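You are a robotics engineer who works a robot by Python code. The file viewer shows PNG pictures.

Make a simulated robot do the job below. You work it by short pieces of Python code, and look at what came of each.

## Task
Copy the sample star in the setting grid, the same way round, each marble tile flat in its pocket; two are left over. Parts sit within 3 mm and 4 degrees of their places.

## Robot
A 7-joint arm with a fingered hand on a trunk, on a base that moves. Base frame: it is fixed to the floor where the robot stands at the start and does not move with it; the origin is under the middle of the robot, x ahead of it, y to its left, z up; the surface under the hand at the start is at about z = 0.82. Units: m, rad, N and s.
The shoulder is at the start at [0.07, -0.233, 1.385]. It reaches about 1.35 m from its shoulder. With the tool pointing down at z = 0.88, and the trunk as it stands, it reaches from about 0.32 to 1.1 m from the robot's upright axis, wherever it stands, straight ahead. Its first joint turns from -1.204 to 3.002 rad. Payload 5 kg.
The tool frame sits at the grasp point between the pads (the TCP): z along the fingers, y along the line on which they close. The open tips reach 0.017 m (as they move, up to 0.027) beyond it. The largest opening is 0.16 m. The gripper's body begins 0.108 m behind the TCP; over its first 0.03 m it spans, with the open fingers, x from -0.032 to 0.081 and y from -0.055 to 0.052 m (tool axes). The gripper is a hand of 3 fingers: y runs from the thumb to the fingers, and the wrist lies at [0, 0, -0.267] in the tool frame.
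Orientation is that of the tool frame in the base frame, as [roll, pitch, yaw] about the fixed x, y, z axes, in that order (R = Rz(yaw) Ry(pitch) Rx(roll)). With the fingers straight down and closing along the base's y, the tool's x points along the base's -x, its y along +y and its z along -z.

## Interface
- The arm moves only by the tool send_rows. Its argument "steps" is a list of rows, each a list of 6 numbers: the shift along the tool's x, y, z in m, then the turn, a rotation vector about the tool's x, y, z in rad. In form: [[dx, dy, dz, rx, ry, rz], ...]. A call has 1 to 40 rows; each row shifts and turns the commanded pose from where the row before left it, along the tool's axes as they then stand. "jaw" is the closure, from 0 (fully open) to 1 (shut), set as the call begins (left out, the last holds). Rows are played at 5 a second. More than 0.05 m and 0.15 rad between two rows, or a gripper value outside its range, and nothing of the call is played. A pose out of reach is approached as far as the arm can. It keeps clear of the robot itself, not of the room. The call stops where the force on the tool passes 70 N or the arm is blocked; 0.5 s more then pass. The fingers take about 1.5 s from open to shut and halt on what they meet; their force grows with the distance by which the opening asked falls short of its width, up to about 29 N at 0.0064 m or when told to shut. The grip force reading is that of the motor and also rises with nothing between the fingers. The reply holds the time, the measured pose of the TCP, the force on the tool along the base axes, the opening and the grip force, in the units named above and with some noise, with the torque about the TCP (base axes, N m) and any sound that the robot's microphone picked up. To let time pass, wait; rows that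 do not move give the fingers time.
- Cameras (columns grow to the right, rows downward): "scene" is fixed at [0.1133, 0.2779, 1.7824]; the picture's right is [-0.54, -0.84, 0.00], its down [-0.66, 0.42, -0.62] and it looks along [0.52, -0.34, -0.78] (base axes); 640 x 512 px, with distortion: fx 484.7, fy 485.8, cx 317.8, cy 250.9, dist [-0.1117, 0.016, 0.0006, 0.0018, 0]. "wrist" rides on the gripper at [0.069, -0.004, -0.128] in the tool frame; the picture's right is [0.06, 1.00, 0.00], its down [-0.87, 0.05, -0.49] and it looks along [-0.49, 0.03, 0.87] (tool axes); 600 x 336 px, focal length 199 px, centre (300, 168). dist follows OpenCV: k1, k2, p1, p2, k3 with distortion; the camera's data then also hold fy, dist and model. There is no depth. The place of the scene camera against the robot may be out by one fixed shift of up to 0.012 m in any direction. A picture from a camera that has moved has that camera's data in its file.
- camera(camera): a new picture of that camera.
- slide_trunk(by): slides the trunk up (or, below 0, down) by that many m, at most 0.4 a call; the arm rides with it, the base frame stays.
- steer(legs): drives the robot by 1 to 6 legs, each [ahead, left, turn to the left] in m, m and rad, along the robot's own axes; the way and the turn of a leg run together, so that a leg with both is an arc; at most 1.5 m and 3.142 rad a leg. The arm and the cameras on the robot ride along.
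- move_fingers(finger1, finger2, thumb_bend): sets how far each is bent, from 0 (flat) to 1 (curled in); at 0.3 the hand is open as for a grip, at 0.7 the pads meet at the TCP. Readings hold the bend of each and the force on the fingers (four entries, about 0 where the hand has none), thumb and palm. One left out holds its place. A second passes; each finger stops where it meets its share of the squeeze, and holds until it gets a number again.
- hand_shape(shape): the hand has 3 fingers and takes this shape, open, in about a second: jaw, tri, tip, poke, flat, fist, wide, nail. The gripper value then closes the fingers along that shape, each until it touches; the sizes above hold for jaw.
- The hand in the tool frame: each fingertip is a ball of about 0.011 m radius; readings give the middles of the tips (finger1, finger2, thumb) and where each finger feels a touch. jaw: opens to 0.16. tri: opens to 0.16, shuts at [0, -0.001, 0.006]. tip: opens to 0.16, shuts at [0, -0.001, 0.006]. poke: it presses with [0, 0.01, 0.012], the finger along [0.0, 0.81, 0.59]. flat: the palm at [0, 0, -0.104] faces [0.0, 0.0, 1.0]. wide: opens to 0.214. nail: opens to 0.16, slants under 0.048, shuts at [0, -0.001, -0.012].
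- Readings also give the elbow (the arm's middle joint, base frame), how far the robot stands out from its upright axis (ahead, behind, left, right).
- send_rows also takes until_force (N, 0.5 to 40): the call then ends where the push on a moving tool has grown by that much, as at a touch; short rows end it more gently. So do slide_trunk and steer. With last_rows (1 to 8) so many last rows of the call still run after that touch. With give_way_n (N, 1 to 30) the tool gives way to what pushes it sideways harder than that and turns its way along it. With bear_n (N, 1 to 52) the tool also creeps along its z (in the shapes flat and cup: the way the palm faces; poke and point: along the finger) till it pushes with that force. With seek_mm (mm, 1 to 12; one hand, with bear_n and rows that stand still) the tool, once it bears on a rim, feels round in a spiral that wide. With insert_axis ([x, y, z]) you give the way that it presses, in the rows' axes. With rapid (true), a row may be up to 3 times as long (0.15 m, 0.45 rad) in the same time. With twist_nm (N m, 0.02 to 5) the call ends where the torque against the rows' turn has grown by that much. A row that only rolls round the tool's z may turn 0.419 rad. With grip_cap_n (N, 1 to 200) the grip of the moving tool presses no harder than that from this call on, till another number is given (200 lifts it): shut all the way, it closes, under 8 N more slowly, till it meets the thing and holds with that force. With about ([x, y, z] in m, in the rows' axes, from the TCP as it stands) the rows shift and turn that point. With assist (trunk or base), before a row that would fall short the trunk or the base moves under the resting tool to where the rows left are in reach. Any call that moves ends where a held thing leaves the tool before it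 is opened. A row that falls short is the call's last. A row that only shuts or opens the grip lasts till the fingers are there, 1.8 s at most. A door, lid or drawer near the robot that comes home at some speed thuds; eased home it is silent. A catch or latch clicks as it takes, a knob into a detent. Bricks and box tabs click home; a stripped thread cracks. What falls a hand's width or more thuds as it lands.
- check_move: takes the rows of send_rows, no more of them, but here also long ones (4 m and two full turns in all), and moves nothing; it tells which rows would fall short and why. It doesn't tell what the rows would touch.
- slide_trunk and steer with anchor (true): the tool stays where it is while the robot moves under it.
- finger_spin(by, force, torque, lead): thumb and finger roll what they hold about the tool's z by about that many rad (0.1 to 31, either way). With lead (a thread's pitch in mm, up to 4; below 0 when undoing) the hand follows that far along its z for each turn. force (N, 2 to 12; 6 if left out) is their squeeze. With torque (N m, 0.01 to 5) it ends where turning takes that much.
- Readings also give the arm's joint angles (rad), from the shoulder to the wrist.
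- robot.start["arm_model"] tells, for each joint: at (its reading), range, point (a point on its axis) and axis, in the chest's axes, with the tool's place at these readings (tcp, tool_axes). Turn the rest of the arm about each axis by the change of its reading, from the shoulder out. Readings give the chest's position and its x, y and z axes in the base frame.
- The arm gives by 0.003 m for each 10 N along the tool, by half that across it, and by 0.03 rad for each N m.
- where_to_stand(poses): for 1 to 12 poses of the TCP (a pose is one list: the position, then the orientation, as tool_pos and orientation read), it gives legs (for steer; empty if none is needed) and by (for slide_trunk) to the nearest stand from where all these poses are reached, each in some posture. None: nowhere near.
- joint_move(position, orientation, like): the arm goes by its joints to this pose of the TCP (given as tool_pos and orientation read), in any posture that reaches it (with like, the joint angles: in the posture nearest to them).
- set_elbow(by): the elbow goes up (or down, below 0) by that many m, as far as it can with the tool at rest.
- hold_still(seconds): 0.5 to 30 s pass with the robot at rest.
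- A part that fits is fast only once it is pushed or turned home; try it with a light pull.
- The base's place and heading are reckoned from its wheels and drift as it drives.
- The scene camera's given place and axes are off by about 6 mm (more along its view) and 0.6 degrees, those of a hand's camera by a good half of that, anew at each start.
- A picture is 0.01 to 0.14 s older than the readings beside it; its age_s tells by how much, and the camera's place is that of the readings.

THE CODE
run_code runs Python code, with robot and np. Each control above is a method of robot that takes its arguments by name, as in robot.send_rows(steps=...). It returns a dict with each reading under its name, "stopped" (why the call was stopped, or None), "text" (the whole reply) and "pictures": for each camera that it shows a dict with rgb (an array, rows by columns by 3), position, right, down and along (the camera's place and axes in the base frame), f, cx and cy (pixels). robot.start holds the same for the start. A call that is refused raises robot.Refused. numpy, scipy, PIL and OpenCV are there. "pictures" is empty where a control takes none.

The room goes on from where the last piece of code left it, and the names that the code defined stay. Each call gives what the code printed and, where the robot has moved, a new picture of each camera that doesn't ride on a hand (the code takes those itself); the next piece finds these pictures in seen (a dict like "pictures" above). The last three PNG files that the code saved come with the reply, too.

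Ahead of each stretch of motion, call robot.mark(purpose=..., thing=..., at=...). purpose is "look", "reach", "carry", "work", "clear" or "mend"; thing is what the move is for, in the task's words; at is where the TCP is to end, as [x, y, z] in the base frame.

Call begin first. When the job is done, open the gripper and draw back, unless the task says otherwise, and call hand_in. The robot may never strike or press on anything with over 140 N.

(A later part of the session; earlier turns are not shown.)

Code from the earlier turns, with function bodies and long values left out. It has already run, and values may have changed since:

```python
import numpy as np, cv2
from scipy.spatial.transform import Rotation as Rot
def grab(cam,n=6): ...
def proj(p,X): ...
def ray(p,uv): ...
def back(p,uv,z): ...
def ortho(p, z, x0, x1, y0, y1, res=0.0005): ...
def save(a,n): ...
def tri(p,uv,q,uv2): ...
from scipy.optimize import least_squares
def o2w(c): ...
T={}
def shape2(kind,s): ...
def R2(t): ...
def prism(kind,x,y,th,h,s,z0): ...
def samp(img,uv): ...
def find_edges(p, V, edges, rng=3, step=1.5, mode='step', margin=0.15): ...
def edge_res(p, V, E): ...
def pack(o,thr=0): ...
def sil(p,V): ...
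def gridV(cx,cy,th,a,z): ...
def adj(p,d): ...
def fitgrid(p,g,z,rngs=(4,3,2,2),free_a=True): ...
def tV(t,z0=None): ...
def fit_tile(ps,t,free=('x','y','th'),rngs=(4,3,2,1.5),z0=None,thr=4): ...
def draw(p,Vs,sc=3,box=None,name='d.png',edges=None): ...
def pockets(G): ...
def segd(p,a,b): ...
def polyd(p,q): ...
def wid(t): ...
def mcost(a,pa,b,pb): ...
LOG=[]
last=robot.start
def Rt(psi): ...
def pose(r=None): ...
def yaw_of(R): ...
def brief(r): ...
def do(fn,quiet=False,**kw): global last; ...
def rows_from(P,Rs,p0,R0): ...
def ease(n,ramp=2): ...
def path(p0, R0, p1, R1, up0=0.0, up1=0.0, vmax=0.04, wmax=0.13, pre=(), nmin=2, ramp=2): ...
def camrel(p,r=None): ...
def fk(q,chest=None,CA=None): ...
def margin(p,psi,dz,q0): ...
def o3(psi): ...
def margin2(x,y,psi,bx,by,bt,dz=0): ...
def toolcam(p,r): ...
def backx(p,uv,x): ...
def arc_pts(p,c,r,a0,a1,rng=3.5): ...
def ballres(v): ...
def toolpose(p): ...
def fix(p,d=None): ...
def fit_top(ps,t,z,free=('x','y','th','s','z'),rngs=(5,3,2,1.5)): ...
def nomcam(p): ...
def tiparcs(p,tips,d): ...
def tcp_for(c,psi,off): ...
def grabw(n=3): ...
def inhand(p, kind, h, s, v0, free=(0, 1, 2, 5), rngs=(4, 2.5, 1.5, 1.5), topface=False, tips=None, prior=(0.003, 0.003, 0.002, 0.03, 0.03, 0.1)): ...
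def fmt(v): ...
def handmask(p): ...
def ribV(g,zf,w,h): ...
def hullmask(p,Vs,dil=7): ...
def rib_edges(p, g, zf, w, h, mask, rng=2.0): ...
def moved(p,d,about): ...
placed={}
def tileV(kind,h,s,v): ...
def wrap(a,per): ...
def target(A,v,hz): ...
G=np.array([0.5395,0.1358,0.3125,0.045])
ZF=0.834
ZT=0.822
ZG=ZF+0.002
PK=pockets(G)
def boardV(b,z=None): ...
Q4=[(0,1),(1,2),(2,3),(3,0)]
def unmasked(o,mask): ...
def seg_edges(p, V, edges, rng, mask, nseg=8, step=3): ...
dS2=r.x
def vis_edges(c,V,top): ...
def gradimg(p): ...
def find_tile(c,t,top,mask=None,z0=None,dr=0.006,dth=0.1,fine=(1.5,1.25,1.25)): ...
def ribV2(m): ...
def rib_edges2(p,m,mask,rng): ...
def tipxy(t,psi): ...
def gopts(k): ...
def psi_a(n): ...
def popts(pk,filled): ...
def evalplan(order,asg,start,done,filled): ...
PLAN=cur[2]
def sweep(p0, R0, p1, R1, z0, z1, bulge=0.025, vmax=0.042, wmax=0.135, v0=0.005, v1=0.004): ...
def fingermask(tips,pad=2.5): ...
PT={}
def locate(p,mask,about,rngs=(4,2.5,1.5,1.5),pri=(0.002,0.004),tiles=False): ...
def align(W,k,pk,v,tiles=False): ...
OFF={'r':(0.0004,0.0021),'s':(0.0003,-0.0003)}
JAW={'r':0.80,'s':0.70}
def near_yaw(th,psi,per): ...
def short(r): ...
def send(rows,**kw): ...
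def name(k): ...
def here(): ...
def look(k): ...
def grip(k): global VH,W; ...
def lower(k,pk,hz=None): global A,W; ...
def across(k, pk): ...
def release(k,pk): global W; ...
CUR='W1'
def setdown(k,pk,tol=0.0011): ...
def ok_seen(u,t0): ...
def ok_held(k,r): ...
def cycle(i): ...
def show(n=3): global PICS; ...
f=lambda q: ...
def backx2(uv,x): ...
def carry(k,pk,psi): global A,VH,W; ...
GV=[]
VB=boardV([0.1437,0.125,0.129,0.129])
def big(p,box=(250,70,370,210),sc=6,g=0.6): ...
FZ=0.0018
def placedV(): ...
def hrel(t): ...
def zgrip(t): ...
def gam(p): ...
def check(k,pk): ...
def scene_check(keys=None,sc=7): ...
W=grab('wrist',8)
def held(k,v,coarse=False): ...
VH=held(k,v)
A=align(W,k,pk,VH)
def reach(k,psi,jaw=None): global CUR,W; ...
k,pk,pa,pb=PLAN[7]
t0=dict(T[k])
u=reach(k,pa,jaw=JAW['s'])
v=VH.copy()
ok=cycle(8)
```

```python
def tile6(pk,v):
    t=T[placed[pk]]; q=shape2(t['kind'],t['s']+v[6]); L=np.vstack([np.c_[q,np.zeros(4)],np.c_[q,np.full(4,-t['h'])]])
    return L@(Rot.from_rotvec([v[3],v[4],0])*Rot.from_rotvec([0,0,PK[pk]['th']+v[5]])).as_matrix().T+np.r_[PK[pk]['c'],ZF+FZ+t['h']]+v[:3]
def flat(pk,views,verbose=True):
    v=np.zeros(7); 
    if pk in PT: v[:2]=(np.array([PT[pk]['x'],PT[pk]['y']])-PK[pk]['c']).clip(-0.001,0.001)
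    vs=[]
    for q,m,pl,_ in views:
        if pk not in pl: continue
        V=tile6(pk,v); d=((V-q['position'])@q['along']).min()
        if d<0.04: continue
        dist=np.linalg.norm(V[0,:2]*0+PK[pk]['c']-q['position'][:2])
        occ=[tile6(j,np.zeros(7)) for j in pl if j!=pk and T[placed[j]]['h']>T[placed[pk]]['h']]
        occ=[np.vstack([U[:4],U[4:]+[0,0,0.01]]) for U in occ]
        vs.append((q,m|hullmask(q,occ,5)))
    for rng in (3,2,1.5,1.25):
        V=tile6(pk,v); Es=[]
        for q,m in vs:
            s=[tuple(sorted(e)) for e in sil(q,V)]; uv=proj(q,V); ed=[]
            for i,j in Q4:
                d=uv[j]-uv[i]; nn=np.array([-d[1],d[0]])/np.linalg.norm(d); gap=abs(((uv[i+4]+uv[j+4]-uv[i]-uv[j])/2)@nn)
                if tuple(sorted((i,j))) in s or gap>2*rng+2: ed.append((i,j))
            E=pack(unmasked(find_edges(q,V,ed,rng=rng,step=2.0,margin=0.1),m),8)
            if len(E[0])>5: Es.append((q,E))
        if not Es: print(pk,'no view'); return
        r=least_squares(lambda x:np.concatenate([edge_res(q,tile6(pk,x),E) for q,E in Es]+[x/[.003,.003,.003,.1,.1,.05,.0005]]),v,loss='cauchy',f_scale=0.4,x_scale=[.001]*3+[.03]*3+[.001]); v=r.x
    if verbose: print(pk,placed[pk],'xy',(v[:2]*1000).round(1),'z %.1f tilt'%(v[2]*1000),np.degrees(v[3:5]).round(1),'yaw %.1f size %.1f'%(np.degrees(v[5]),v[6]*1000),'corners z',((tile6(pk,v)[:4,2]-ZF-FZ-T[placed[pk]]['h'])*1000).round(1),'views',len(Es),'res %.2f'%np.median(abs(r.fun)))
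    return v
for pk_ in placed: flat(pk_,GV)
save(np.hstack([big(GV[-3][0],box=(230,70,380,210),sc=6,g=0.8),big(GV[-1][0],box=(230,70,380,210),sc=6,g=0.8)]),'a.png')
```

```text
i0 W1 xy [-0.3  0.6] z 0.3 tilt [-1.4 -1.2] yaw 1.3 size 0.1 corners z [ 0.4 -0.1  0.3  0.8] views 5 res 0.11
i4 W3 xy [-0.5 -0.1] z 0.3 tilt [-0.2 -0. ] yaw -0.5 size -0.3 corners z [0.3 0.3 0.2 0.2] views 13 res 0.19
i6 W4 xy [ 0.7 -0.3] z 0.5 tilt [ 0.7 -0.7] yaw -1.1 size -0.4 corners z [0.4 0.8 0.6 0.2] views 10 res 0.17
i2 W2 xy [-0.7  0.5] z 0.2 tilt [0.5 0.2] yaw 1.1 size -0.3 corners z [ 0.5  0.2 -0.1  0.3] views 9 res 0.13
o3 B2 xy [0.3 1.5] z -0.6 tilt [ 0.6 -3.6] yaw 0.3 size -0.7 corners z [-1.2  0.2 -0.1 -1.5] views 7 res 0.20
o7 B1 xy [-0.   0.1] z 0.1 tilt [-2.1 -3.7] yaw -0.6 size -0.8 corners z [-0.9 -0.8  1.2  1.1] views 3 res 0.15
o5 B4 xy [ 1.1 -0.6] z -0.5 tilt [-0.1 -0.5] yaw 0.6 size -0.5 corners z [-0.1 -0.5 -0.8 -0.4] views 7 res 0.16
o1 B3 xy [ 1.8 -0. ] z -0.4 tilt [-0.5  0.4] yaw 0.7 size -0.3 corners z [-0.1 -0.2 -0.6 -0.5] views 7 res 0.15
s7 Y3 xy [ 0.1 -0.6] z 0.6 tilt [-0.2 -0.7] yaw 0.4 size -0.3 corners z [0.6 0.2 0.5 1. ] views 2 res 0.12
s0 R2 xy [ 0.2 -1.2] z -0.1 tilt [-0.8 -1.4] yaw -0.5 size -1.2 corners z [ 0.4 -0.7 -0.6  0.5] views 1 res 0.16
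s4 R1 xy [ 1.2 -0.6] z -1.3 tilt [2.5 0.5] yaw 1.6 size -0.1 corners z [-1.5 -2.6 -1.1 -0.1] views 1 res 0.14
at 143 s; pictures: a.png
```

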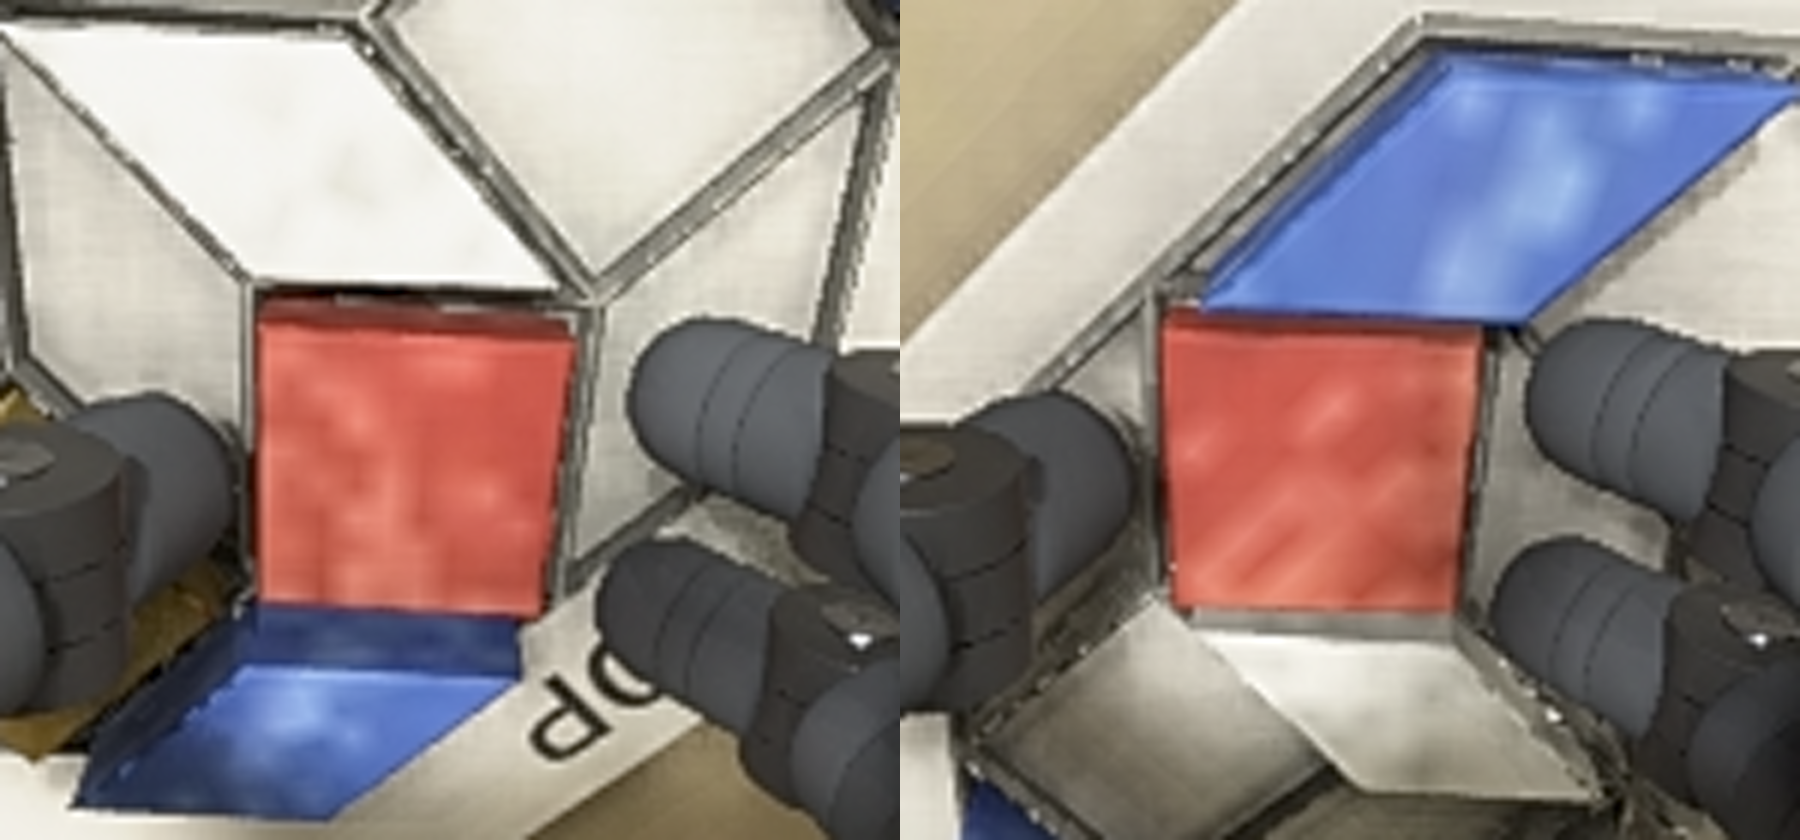

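```python
ok=cycle(10); print(ok)
if ok: print(cycle(11))
show(4)
```

```text
Y1 s3
  t 146.4 p [ 0.6724 -0.1564  0.862 ] psi 2.848 F [0.3, 0.3, 0.3] w 0.0467 g 0.1 ff [0.0, 0.0, 0.1] 
  seen Y1 d mm [-0.4  1.5] deg 0.9 res 0.23 n 185 cam-read [-2.2 -0.8 -0.9]
  t 148.8 p [ 0.6734 -0.1565  0.8389] psi 2.866 F [-0.4, -1.0, 1.2] w 0.0467 g 0.0 ff [0.4, 0.0, 0.1] stopped in row 9: the force on the tool changed by as much a
  t 149.8 p [ 0.673  -0.1564  0.8391] psi 2.866 F [0.05, -0.05, 0.26] w 0.0365 g 8.3 ff [3.1, 3.1, 6.1] 
  held xyz [1.09 0.27 7.59] rot [0.   0.   0.31] res 0.14 n 163
  t 153.5 p [0.4715 0.1732 0.8725] psi 3.459 F [0.9, -0.5, -0.5] w 0.0365 g 8.4 ff [3.1, 3.1, 6.0] 
  held xyz [0.9  0.26 7.59] rot [0.   0.   0.31] res 0.17 n 128 [(0, 1), (1, 2), (2, 3), (3, 0)]
  tile-pocket mm [-1.02  1.48 20.64] deg -0.07 | vis-cam [0.8 0.5 0.3] vis-read [-0.5 -0.9 -0.3] [-0.0049 -0.0004 -0.0011] res 0.09 [102, 142, 0]
  t 154.5 p [0.4723 0.169  0.8592] psi 3.459 F [0.0, -0.6, -0.5] w 0.0365 g 8.1 ff [3.0, 3.1, 6.0] 
  tile-pocket mm [ 0.15 -0.58  6.39] deg -0.06 | vis-cam [-1.   0.2 -1.2] vis-read [-0.1  1.3 -1.2] [-0.0057 -0.0005 -0.0007] res 0.10 [74, 159, 0]
  t 156.5 p [0.4717 0.1715 0.8591] psi 3.460 F [0.22, 0.67, 0.26] w 0.0473 g 0.0 ff [0.0, 0.0, 3.6] 
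  SET Y1 s3 off (tool x,y) mm [-0.22 -0.53] deg 0.45 res 0.25
True
R3 s6
  t 161.5 p [ 0.7935 -0.388   0.8569] psi 3.956 F [0.6, -0.9, -0.1] w 0.0469 g 0.0 ff [0.1, 0.0, 0.0] 
  seen R3 d mm [0.5 2.1] deg 0.9 res 0.22 n 147 cam-read [ 0.8  1.3 -0.9]
  t 163.8 p [ 0.796  -0.3851  0.8399] psi 3.978 F [-1.0, 0.2, 0.1] w 0.0466 g 0.1 ff [0.1, 0.0, 0.1] stopped in row 9: the force on the tool changed by as much a
  t 165.1 p [ 0.7961 -0.3855  0.8388] psi 3.978 F [0.0, -0.22, 0.06] w 0.0358 g 8.5 ff [3.4, 3.7, 7.2] 
  held xyz [1.08 1.22 6.91] rot [0.  0.  0.4] res 0.24 n 114
  t 169.1 p [0.568  0.0614 0.8727] psi 4.243 F [0.0, 0.2, -1.1] w 0.0356 g 8.2 ff [3.4, 3.6, 6.9] 
  held xyz [0.82 1.26 6.91] rot [0.   0.   0.37] res 0.22 n 125 [(0, 1), (1, 2), (2, 3), (3, 0)]
  tile-pocket mm [ 0.83  0.16 22.12] deg -0.05 | vis-cam [-2.2  0.7  0.4] vis-read [-2.6  1.7  0.3] [-0.0036  0.0014  0.0012] res 0.14 [83, 110, 25]
  t 170.3 p [0.5647 0.0632 0.8575] psi 4.244 F [0.4, 0.0, -0.1] w 0.0355 g 8.2 ff [4.4, 3.4, 7.3] 
  tile-pocket mm [-1.07  0.33  7.42] deg -0.10 | vis-cam [-1.7  0.6 -0.1] vis-read [-1.3 -0.   0.8] [-0.0001 -0.0028 -0.    ] res 0.11 [80, 105, 19]
  correct 0.001139547834531093
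  t 171.8 p [0.5658 0.0615 0.8575] psi 4.250 F [-0.3, 1.1, 1.8] w 0.0357 g 7.9 ff [6.4, 3.4, 7.3] 
  tile-pocket mm [ 0.12 -0.33  6.7 ] deg 0.25 | vis-cam [-1.2 -0.3  0.3] vis-read [-1.   0.9  0.1] [-0.003  -0.0004  0.0007] res 0.12 [81, 109, 19]
  t 173.3 p [0.5662 0.0614 0.858 ] psi 4.250 F [-0.33, 0.96, 3.19] w 0.0520 g 8.0 ff [2.1, 0.0, 2.7] 
  SET R3 s6 off (tool x,y) mm [-0.89  0.71] deg 0.97 res 0.23
True
at 173 s; pictures: scene, steps86.png
```

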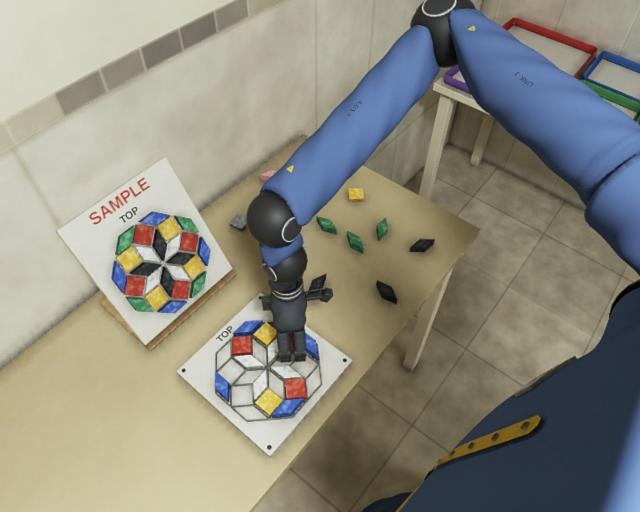

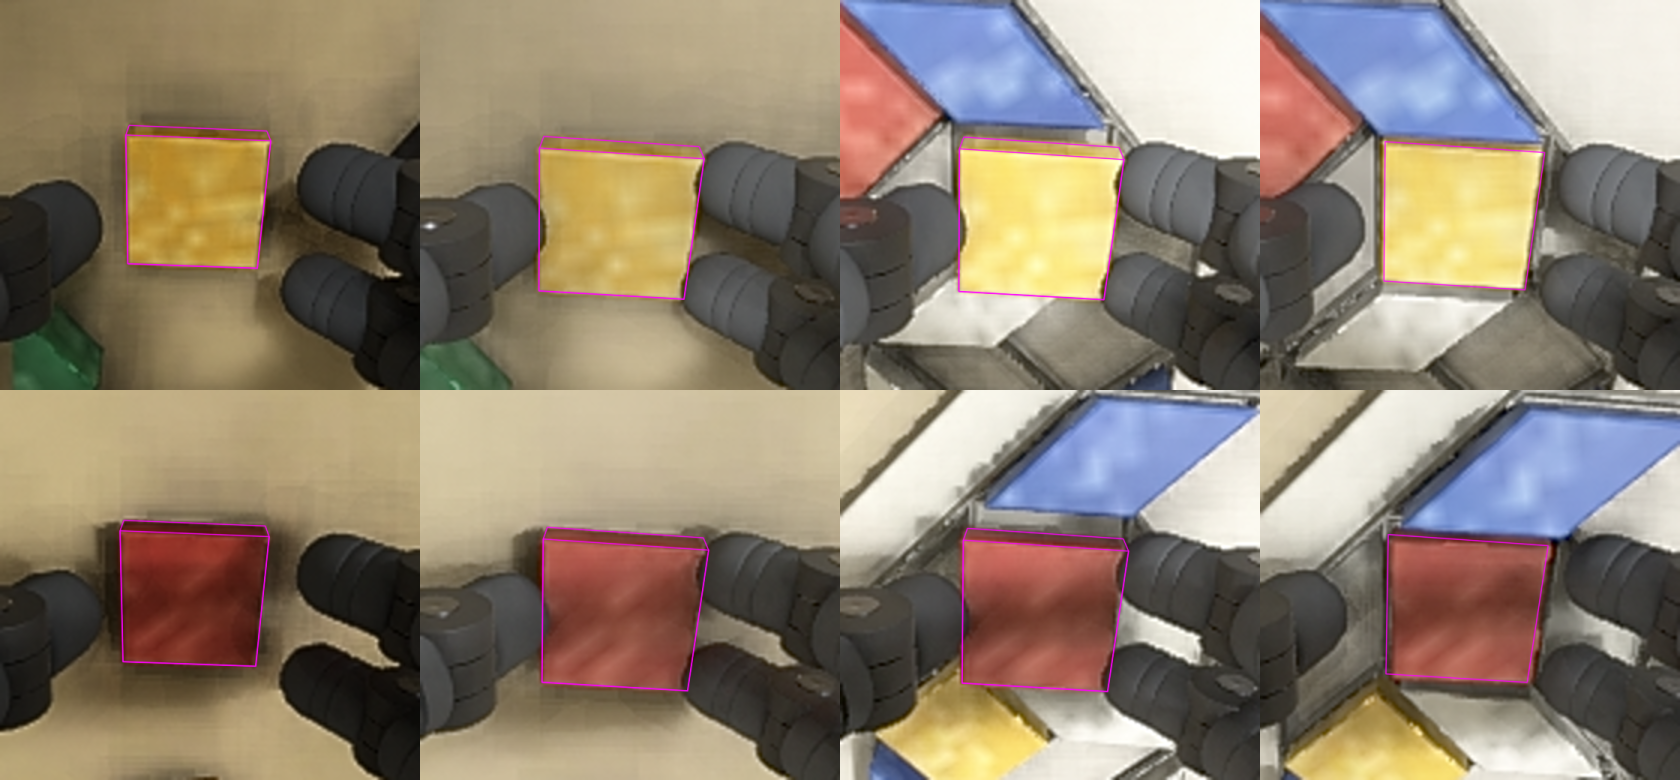

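```python
def hrel(t): return 0.0078 if t['h']<0.015 else max(0.003,0.8655-ZF-VH[2]-t['h'])
def here():
    # mean of the camera's and the arm's account of the pose
    P,R=toolpose(W); p,Q=pose(); return (P+p)/2,Rot.from_matrix([R,Q]).mean().as_matrix()
def grip(k):
    global W,VH
    t=T[k]; p0,R0=toolpose(W); psi=near_yaw(t['th'],yaw_of(R0),np.pi if t['kind']=='r' else np.pi/2); xy=tcp_for([t['x'],t['y']],psi,OFF[t['kind']]); kw={}
    dz=p0[2]-here()[0][2]
    if abs(last['width']-(0.164*(1-JAW[t['kind']])))>0.006: kw['jaw']=JAW[t['kind']]
    if t['h']<0.015:
        rows=path(p0,R0,np.r_[xy,0.8425+dz],Rt(psi),0,0.008,vmax=0.005,ramp=1)+[[0,0,0.0012,0,0,0]]*5
        send(rows,until_force=2.0,**kw)
    else: r=send(path(p0,R0,np.r_[xy,zgrip(t)+dz],Rt(psi),0,0.008,vmax=0.007,ramp=1),**kw)
    r=send([[0]*6],jaw=1.0,grip_cap_n=8 if t['h']<0.015 else 10)
    W=grabw(); zb=here()[0][2]-ZT
    VH=held(k,np.r_[OFF[t['kind']],zb-t['h'],0,0,0],coarse=True)
    return r
def setdown(k,pk,tol=0.0013):
    lower(k,pk)
    if across(k,pk)>tol or A['e'][2]>hrel(T[k])+0.002 or np.linalg.norm(A['e'][:2])>0.0017:
        print('  correct',across(k,pk)); lower(k,pk)
    if across(k,pk)>tol+0.0003: print('NOT ALIGNED'); return False
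    e,u=release(k,pk)
    return abs(e[0])<0.0022 and abs(e[1])<0.0015 and abs(u['th']-PK[pk]['th'])<0.04
PLAN[12]=('Y4','s1',3.01,5.02)
ok=cycle(12); print(ok)
if ok: print(cycle(13))
show(4)
```

```text
Y4 s1
  t 174.2 p [0.5669 0.0618 0.8647] psi 4.250 F [0.0, -0.4, 0.0] w 0.0477 g 0.1 ff [0.0, 0.0, 0.0] stopped in row 3: the held thing left the tool; the commande
Traceback (most recent call last):
  File "code49", line 27, in <module>
    ok=cycle(12); print(ok)
  File "code31", line 6, in cycle
    k,pk,pa,pb=PLAN[i]; print(k,pk); t0=dict(T[k]); u=reach(k,pa)
                                                      ~~~~~^^^^^^
  File "code44", line 10, in reach
    r=send(rows,**({} if jaw is None else dict(jaw=jaw))); assert not r['stopped']
                                                                  ^^^^^^^^^^^^^^^^
AssertionError
at 174 s; pictures: scene
```

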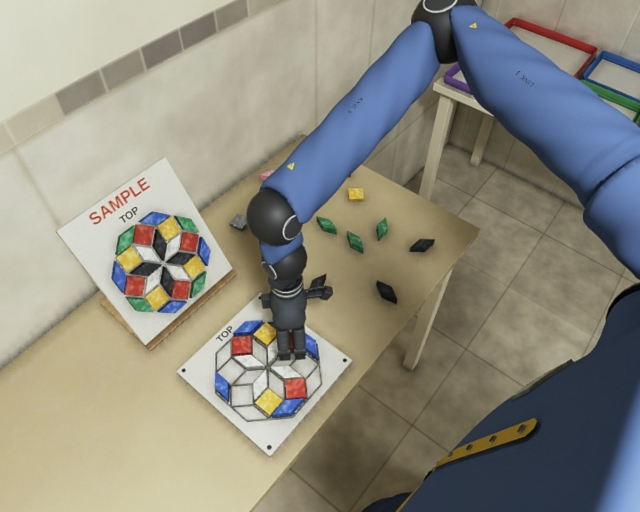

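```python
print(last['stopped']); W=grabw(); CUR='R3'; check('R3','s6'); flat('s6',GV); flat('o5',GV); flat('s3',GV); flat('s0',GV); flat('s4',GV)
save(big(W,box=(200,30,400,220),sc=6,g=0.7),'a.png'); PICS=[]
```

```text
stopped in row 3: the held thing left the tool; the commanded pose is now the measured one
  SET R3 s6 off (tool x,y) mm [-0.5   0.13] deg 0.36 res 0.23
s6 R3 xy [-0. -1.] z 0.7 tilt [ 0.4 -1.7] yaw 0.4 size 1.7 corners z [ 0.8  1.5  0.6 -0.2] views 2 res 0.25
o5 B4 xy [ 1.  -0.3] z -0.1 tilt [0.7 0.2] yaw -0.4 size -0.3 corners z [-0.3  0.   0.  -0.3] views 12 res 0.22
s3 Y1 xy [ 0.4 -0.4] z -0.8 tilt [-0.2  0.2] yaw 0.0 size -0.1 corners z [-0.7 -0.9 -1.  -0.8] views 1 res 0.06
s0 R2 xy [ 0.2 -1.2] z -0.1 tilt [-0.8 -1.4] yaw -0.5 size -1.2 corners z [ 0.4 -0.7 -0.6  0.5] views 1 res 0.16
s4 R1 xy [-1.   0.1] z 0.2 tilt [-2.2 -1.3] yaw 0.3 size 0.4 corners z [-0.   1.5  0.5 -1. ] views 6 res 0.18
at 174 s; pictures: a.png
```

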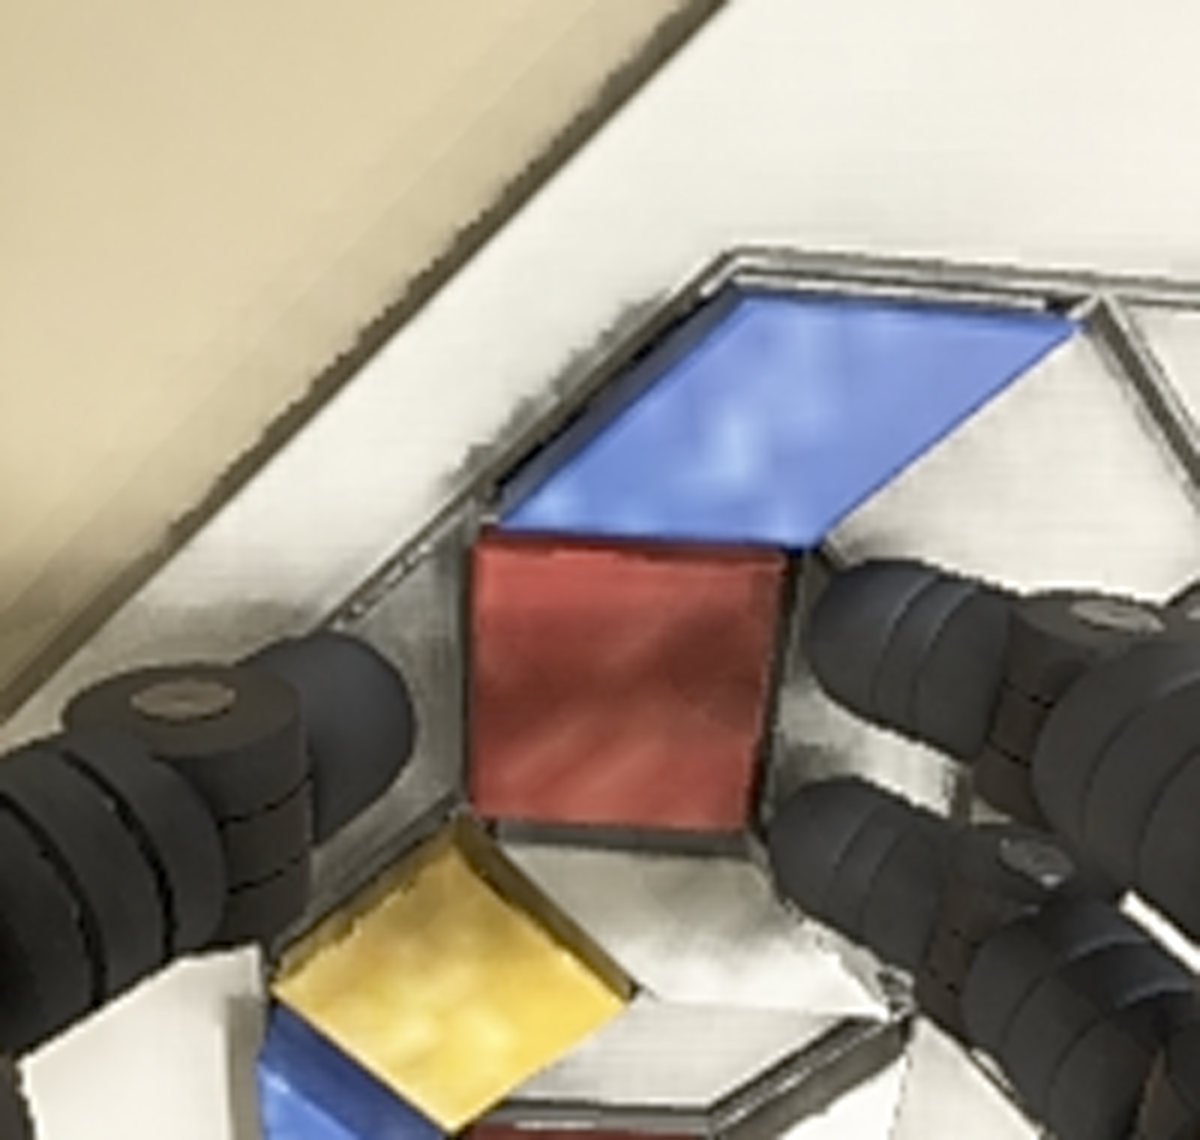

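```python
ok=cycle(12); print(ok)
if ok: print(cycle(13))
show(4)
```

```text
Y4 s1
  t 178.8 p [ 1.0655 -0.3073  0.86  ] psi 3.014 F [0.1, 0.3, -0.1] w 0.0478 g 0.1 ff [0.1, 0.1, 0.0] 
  seen Y4 d mm [-0.1  2.6] deg 0.3 res 0.42 n 189 cam-read [-0.2 -0.4 -0.7]
  t 181.4 p [ 1.0665 -0.3043  0.8394] psi 3.023 F [-0.3, -0.1, 0.5] w 0.0480 g 0.1 ff [0.0, 0.1, 0.0] stopped in row 10: the force on the tool changed by as much 
  t 182.5 p [ 1.0661 -0.3045  0.8393] psi 3.023 F [0.14, 0.32, 0.08] w 0.0371 g 8.1 ff [2.1, 2.8, 5.0] 
  held xyz [0.36 0.25 7.5 ] rot [0.   0.   0.42] res 0.17 n 157
  t 185.0 p [ 0.8954 -0.1279  0.8998] psi 3.713 F [-0.1, -0.6, 0.6] w 0.0192 g 0.0 ff [0.0, 0.1, 0.0] stopped in row 11: the held thing left the tool; the command
Traceback (most recent call last):
  File "code51", line 2, in <module>
    ok=cycle(12); print(ok)
  File "code31", line 10, in cycle
    v=VH.copy(); carry(k,pk,pb)
                 ~~~~~^^^^^^^^^
  File "code38", line 11, in carry
    r=send(rows); assert not r['stopped'] and r['grasp_force']>4
                         ^^^^^^^^^^^^^^^^^^^^^^^^^^^^^^^^^^^^^^^
AssertionError
at 185 s; pictures: scene
```

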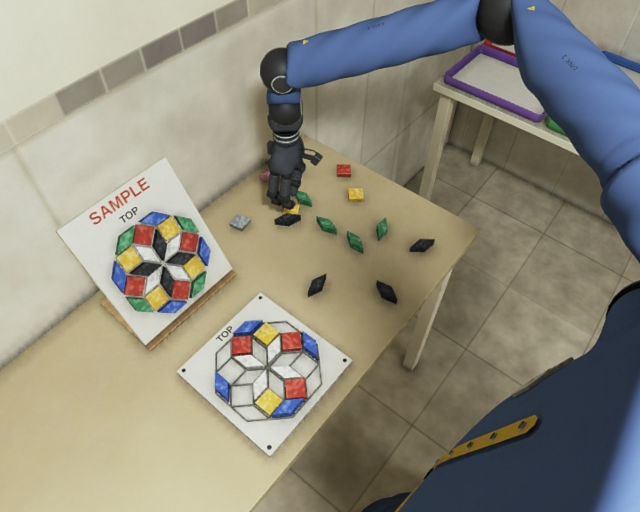

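```python
print(last['text'])
for l in LOG[-4:-1]: print(l[2]['fingertips'],l[2].get('touch'),l[2]['finger forces'],l[2]['width'],l[2]['orientation'],l[2]['joint angles'])
W=grabw(); S=adj(grab('scene',5),dS2)
rest=[kk for kk in T if kk not in placed.values() and kk!='Y4']
draw(gam(fix(W)),[tV(T[kk]) for kk in rest if ((tV(T[kk])-W['position'])@W['along']).min()>0.03],sc=3,name='a.png')
draw(S,[tV(T[kk]) for kk in rest],sc=8,box=(220,140,400,270),name='b.png'); show(2)
```

```text
clock: 185.0
tool_pos: [0.8954, -0.1279, 0.8998]
orientation: [3.138, 0.004, -2.57]
contact_force: [-0.1, -0.6, 0.6]
wrist_torque: [0.08, -0.01, -0.02]
width: 0.0192
grasp_force: 0.0
shape: tip
bend: [0.65, 0.66, 0.65]
finger forces: [0.0, 0.1, 0.0, 0.0, 0.0, 0.0]
fingertips: [[0.015, 0.02, 0.0058], [-0.0146, 0.0197, 0.0058], [0.0, -0.0209, 0.0048]]
joint angles: [1.684, 0.562, -2.028, 1.461, -1.182, 0.133, 0.461]
elbow: [0.6215, -0.426, 1.4167]
joints allow a turn about the tool's z of: [2.618, -3.665]
trunk travel left (down, up): [-0.77, 0.17]
robot x, y, heading: [-0.002, -0.0036, 0.131]
stands out: [0.931, 0.28, 0.28, 0.61]
chest position: [0.0082, -0.0056, 1.3782]
chest axes: [[0.9915, 0.1301, -0.0058], [-0.1301, 0.9915, 0.0048], [0.0064, -0.004, 1.0]]
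stopped in row 11: the held thing left the tool; the commanded pose is now the measured one
[[0.0149, 0.0352, 0.0064], [-0.015, 0.0335, 0.0065], [0.0003, -0.0358, 0.0055]] None [0.1, 0.1, 0.0, 0.0, 0.0, 0.1] 0.0478 [3.141, 0.001, 3.014] [1.546, 0.436, -2.086, 0.675, -1.197, 0.38, 0.578]
[[0.0149, 0.0352, 0.0064], [-0.015, 0.0353, 0.0059], [0.0003, -0.0358, 0.0055]] None [0.0, 0.1, 0.1, 0.0, 0.0, 0.0] 0.048 [3.139, -0.002, 3.023] [1.517, 0.417, -2.089, 0.637, -1.182, 0.391, 0.56]
[[0.0148, 0.0286, 0.006], [-0.0145, 0.0281, 0.0057], [-0.0001, -0.0296, 0.0034]] [[0.0152, 0.0206, 0.0066], [-0.0148, 0.0199, 0.0071], [-0.0005, -0.0203, 0.0065]] [2.1, 2.8, 0.0, 0.0, 5.0, 0.0] 0.0371 [3.139, -0.002, 3.023] [1.518, 0.419, -2.089, 0.637, -1.182, 0.389, 0.562]
at 186 s; pictures: a.png, b.png, steps91.png
```

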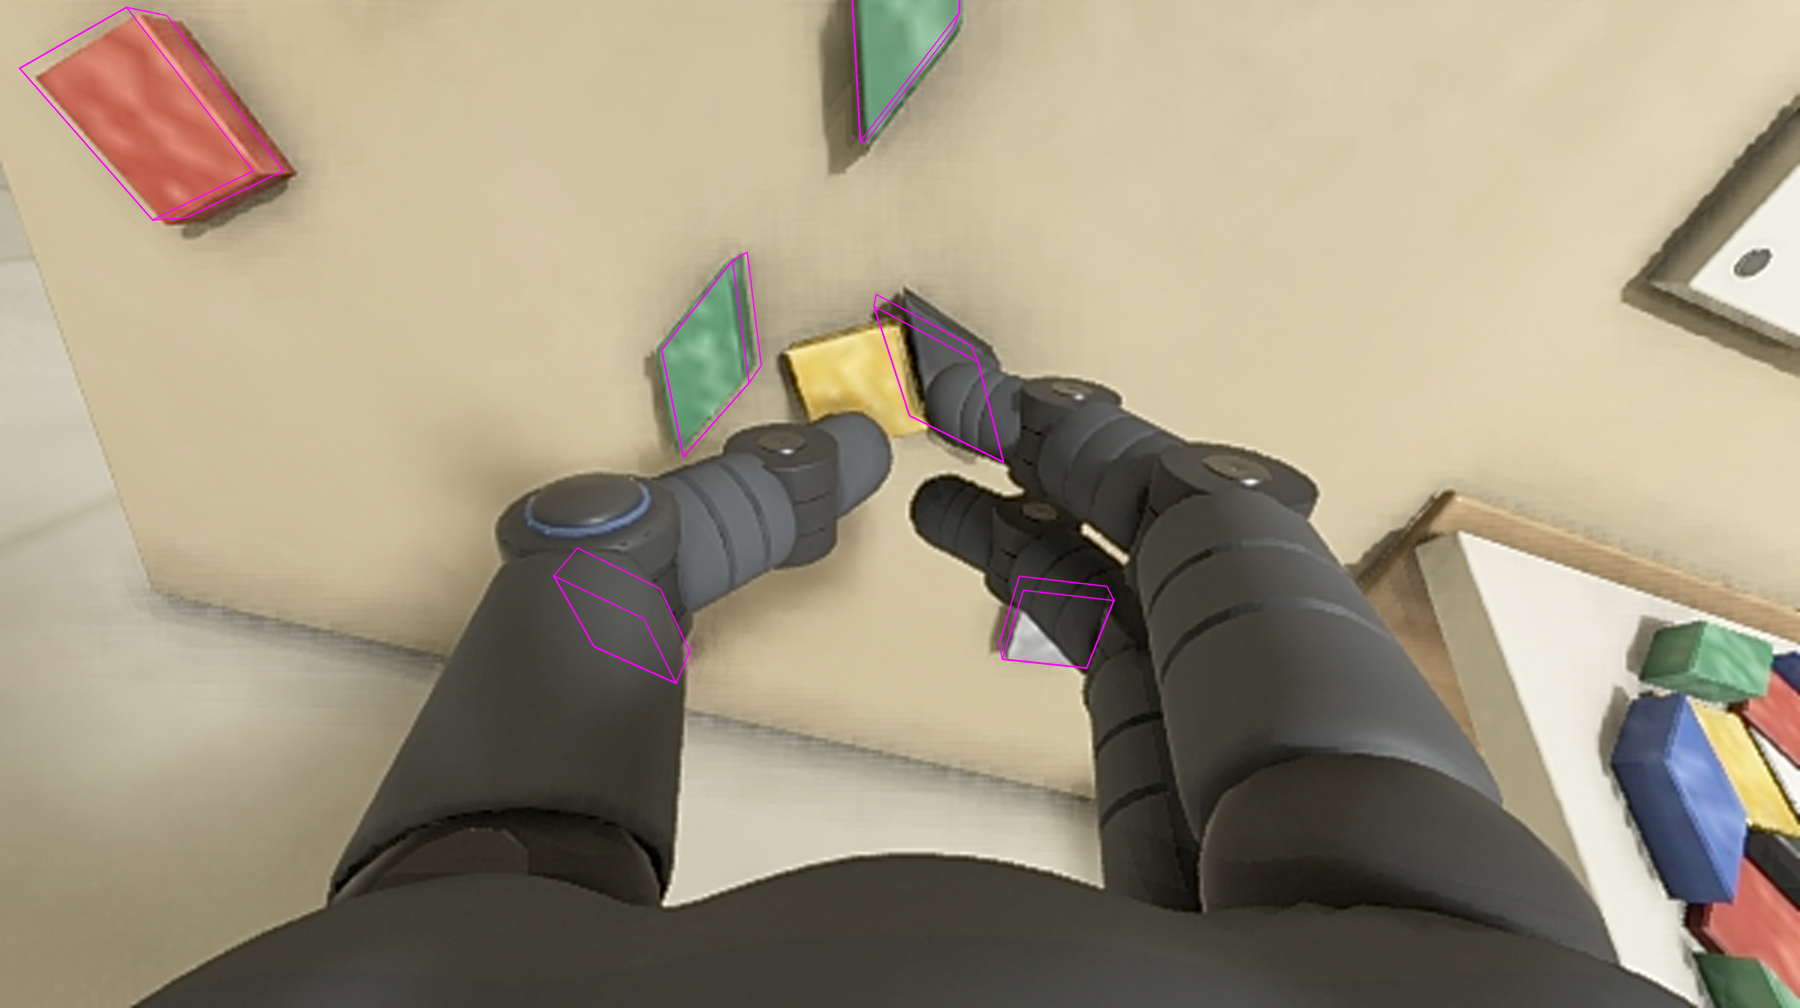

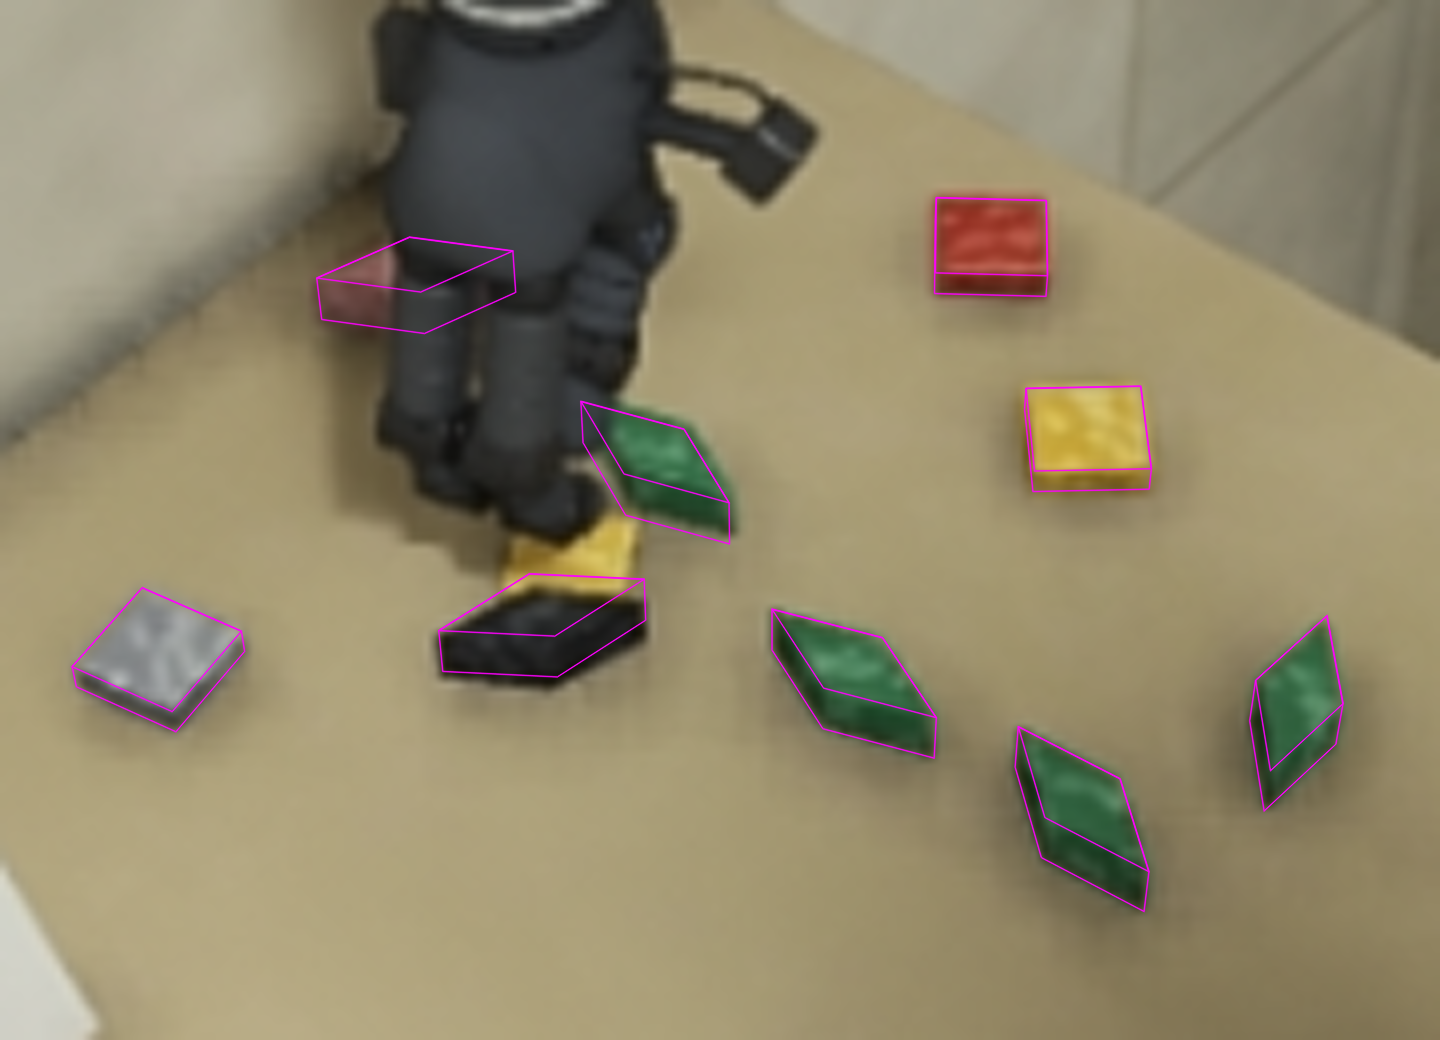

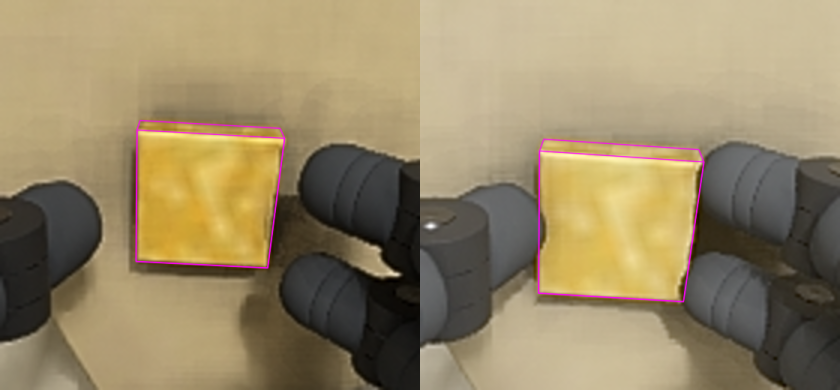

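```python
Wn=fix(W); fm=fingermask(last['fingertips'])
cs=back(Wn,np.array([[787,355],[895,325],[925,428]])/3-1/3,ZT+0.01); print(cs,np.linalg.norm(cs[1]-cs[0]),np.linalg.norm(cs[2]-cs[1]))
d=cs[1]-cs[0]; nrm=np.array([-d[1],d[0]])/np.linalg.norm(d[:2]); nrm*=np.sign(nrm@(cs[2]-cs[1])[:2]); c=(cs[0]+cs[1])[:2]/2+0.02*nrm
T['Y4']=find_tile(Wn,dict(T['Y4'],x=c[0],y=c[1],th=np.arctan2(d[1],d[0])),True,mask=fm,dr=0.004)
T['K4']=find_tile(S,dict(T['K4'],x=T['K4']['x']-0.005,y=T['K4']['y']+0.003),False,dr=0.005,dth=0.15)
T['G1']=find_tile(Wn,dict(T['G1'],y=T['G1']['y']-0.002),True,mask=fm,dr=0.004,dth=0.15)
for kk in ('Y4','K4','G1'): print(kk,T[kk])
t=T['Y4']
for psi in [t['th']+n*np.pi/2 for n in range(-1,6)]:
    if not 1.9<psi<6.3: continue
    for ox in (-0.003,0,0.003):
        tp=[c+Rt(psi)[:2,0]*ox for c in tipxy(t,psi)]
        print(round(psi,2),ox,{j:[round((polyd(c,tV(T[j])[:4,:2])-rr)*1000) for c,rr in zip(tp,(0.0105,0.0105,0.012))] for j in('K4','G1')})
o=np.clip(ortho(gam(Wn),ZT+0.01,0.83,0.99,-0.23,-0.06,0.0002),0,255).astype(np.uint8).copy(); f=lambda q:(int((-0.06-q[1])/0.0002),int((0.99-q[0])/0.0002))
for q in [tV(T[j])[:4] for j in('Y4','K4','G1')]:
    for i,j in Q4: cv2.line(o,f(q[i]),f(q[j]),(0,0,255),1)
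save(o,'a.png'); draw(gam(Wn),[tV(T[j]) for j in('Y4','K4','G1')],sc=8,box=(205,70,350,170),name='b.png');
```

```text
[[ 0.90853716 -0.16398238  0.832     ]
 [ 0.8784816  -0.14014894  0.832     ]
 [ 0.90179508 -0.10961927  0.832     ]] 0.03835844048808262 0.038413271116063644
Y4 {'kind': 's', 'x': np.float64(0.9050227203307714), 'y': np.float64(-0.13692224109112128), 'th': np.float64(2.4554049839771124), 'h': 0.01, 's': 0.04, 'res': np.float64(0.2508340659870122), 'n': 91}
K4 {'kind': 'r', 'x': np.float64(0.879445681939634), 'y': np.float64(-0.11299842741734252), 'th': np.float64(-1.9064434905965932), 'h': 0.02, 's': 0.038, 'res': np.float64(0.06596899366465633), 'n': 49}
G1 {'kind': 'r', 'x': np.float64(0.9251454460990158), 'y': np.float64(-0.18515491740714604), 'th': np.float64(-2.8877137242931847), 'h': 0.02, 's': 0.038, 'res': np.float64(0.1761534861443782), 'n': 128}
2.46 -0.003 {'K4': [14, 37, 14], 'G1': [58, 41, 14]}
2.46 0 {'K4': [12, 34, 12], 'G1': [60, 43, 17]}
2.46 0.003 {'K4': [10, 32, 9], 'G1': [62, 44, 20]}
4.03 -0.003 {'K4': [-6, -8, 45], 'G1': [57, 66, 3]}
4.03 0 {'K4': [-8, -6, 46], 'G1': [56, 64, 1]}
4.03 0.003 {'K4': [-10, -4, 46], 'G1': [55, 63, -2]}
5.6 -0.003 {'K4': [25, -4, 21], 'G1': [7, 36, 52]}
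5.6 0 {'K4': [28, -1, 23], 'G1': [4, 33, 50]}
5.6 0.003 {'K4': [31, 1, 25], 'G1': [1, 30, 49]}
at 186 s; pictures: a.png, b.png
```

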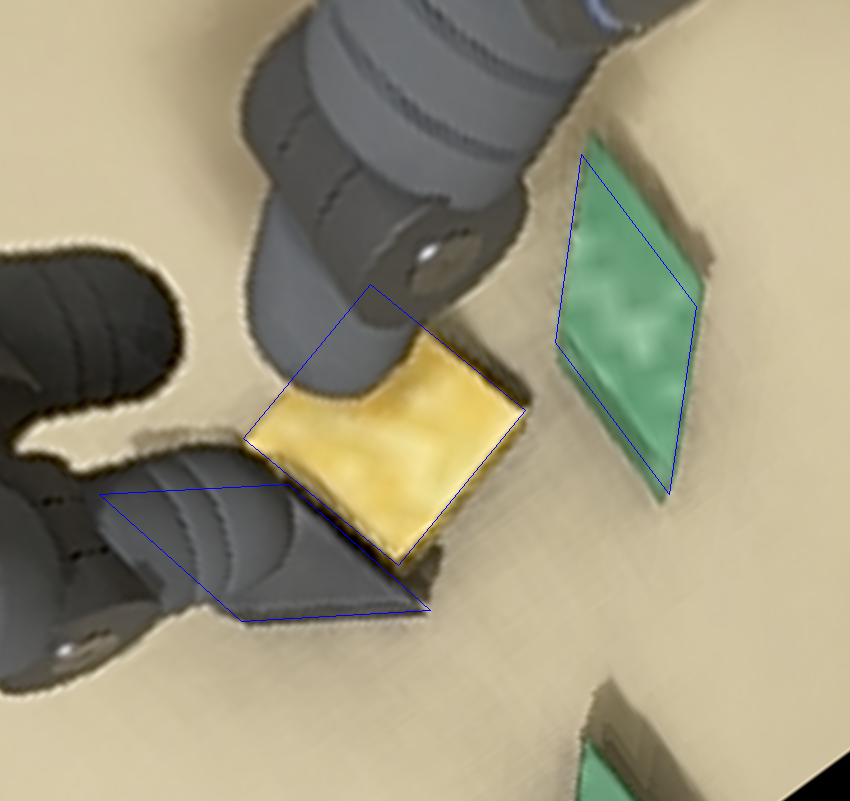

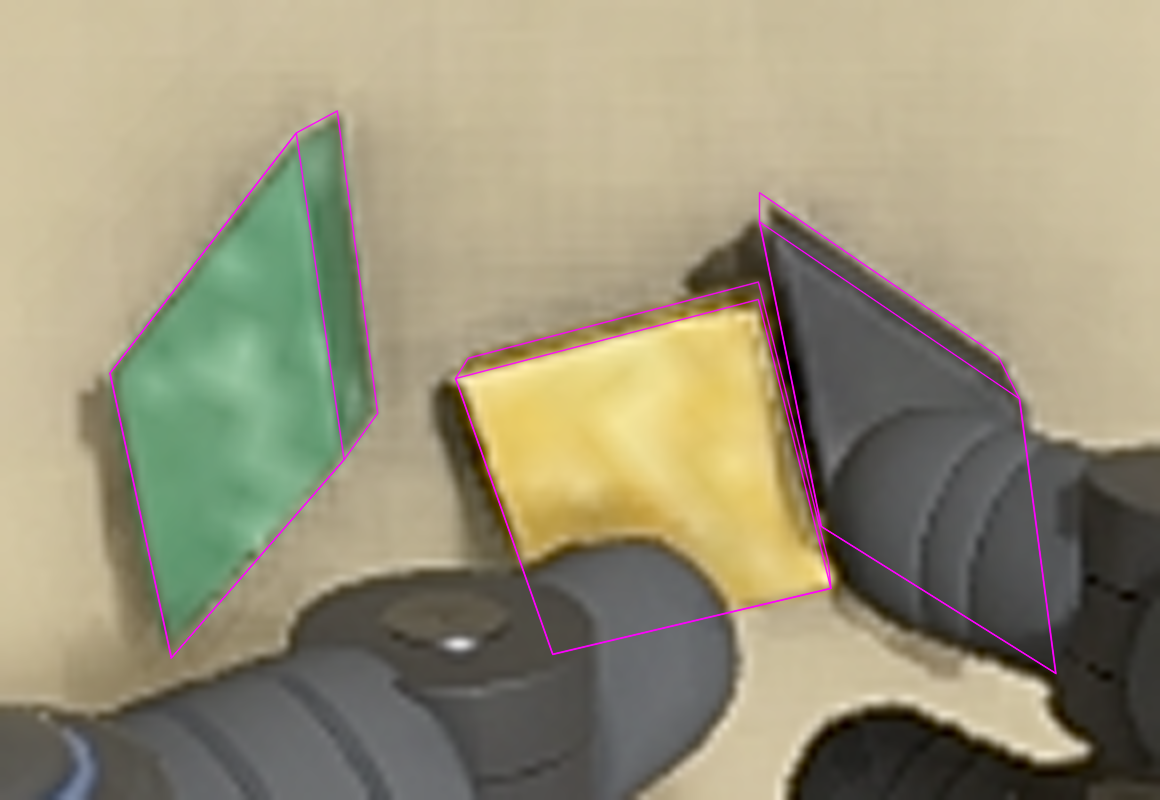

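```python
def zgrip(t): return 0.8384 if t['h']<0.015 else 0.8472
def hrel(t): return (0.8589-ZF-VH[2]-t['h']) if t['h']<0.015 else max(0.003,0.8652-ZF-VH[2]-t['h'])
def grip(k):
    global W,VH
    t=T[k]; p0,R0=toolpose(W); psi=near_yaw(t['th'],yaw_of(R0),np.pi if t['kind']=='r' else np.pi/2); xy=tcp_for([t['x'],t['y']],psi,OFF[t['kind']]); kw={}
    dz=p0[2]-here()[0][2]
    if abs(last['width']-(0.164*(1-JAW[t['kind']])))>0.006: kw['jaw']=JAW[t['kind']]
    if t['h']<0.015:
        rows=path(p0,R0,np.r_[xy,0.8425+dz],Rt(psi),0,0.008,vmax=0.005,ramp=1)+[[0,0,0.0012,0,0,0]]*5+[[0,0,0.0008,0,0,0]]
        send(rows,until_force=2.0,last_rows=1,**kw)
    else: r=send(path(p0,R0,np.r_[xy,zgrip(t)+dz],Rt(psi),0,0.008,vmax=0.007,ramp=1),**kw)
    r=send([[0]*6],jaw=1.0,grip_cap_n=10)
    W=grabw(); zb=here()[0][2]-ZT
    VH=held(k,np.r_[OFF[t['kind']],zb-t['h'],0,0,0],coarse=True); print('  tips',r['fingertips'],r.get('touch'))
    return r
def carry(k,pk,psi,purpose='carry'):
    global W,VH,A
    t=T[k]; psi=near_yaw(PK[pk]['th']+VH[5],psi,np.pi); zb=VH[2]+t['h']; xy=tcp_for(PK[pk]['c'],psi,VH[:2])
    robot.mark(purpose=purpose,thing=name(k),at=[float(xy[0]),float(xy[1]),float(ZF+zb+hrel(t))])
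    p0,R0=here()
    rows=sweep(p0,R0,np.r_[xy,ZF+zb+0.0245],Rt(psi),ZT+zb+0.025,ZF+zb+0.029,bulge=0.018,v0=0.003,vmax=0.031,wmax=0.105)
    c=robot.check_move(steps=rows+[[0,0,0.02,0,0,0]])['text']
    assert c.startswith('every row'),c
    r=send(rows); assert not r['stopped'] and r['grasp_force']>4
    W=grabw(); VH=held(k,VH); A=align(W,k,pk,VH,tiles=len(placed)>11); GV.append((A['q'],A['mask'],list(placed),pk))
k,pk,pa,pb='Y4','s1',2.455,5.02; CUR=k; t=T[k]; xy=tcp_for([t['x'],t['y']],pa,OFF['s'])
robot.mark(purpose='mend',thing=name(k),at=[float(xy[0]),float(xy[1]),0.8384])
rows=path(*here(),np.r_[xy,0.863],Rt(pa),0,0.01,vmax=0.02,wmax=0.135); print(robot.check_move(steps=rows+[[0,0,0.025,0,0,0]])['text'])
send(rows,jaw=JAW['s']); W=grabw(); t0=dict(t); u=look(k)
if ok_seen(u,t0): r=grip(k)
show(2)
```

```text
every row is in reach
fingertips at the last pose, as now bent (base frame): [[0.902, -0.117, 0.834], [0.924, -0.137, 0.834], [0.896, -0.148, 0.835]]
  t 188.4 p [ 0.9054 -0.1383  0.8634] psi 2.452 F [-0.5, -0.1, 0.3] w 0.0472 g 0.1 ff [0.1, 0.0, 0.0] 
  seen Y4 d mm [ 2.8 -3.5] deg -0.3 res 0.32 n 174 cam-read [-0.4 -0.9  0.3]
  t 191.8 p [ 0.9083 -0.1384  0.8386] psi 2.445 F [-0.9, 0.6, 1.6] w 0.0477 g 0.1 ff [0.1, 1.4, 0.1] 
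  t 192.7 p [ 0.9086 -0.1385  0.8389] psi 2.445 F [0.26, 0.54, 1.79] w 0.0353 g 9.8 ff [0.9, 3.0, 2.2] 
  held xyz [ 0.1  -0.17  7.39] rot [ 0.   0.  -0.2] res 0.19 n 127
  tips [[0.0147, 0.0292, 0.0064], [-0.0147, 0.0291, 0.007], [-0.0001, -0.0309, 0.0048]] [[0.0157, 0.0205, 0.0074], [-0.0158, 0.0238, 0.0143], [0.0006, -0.0199, 0.0066]]
at 193 s; pictures: scene, steps94.png
```

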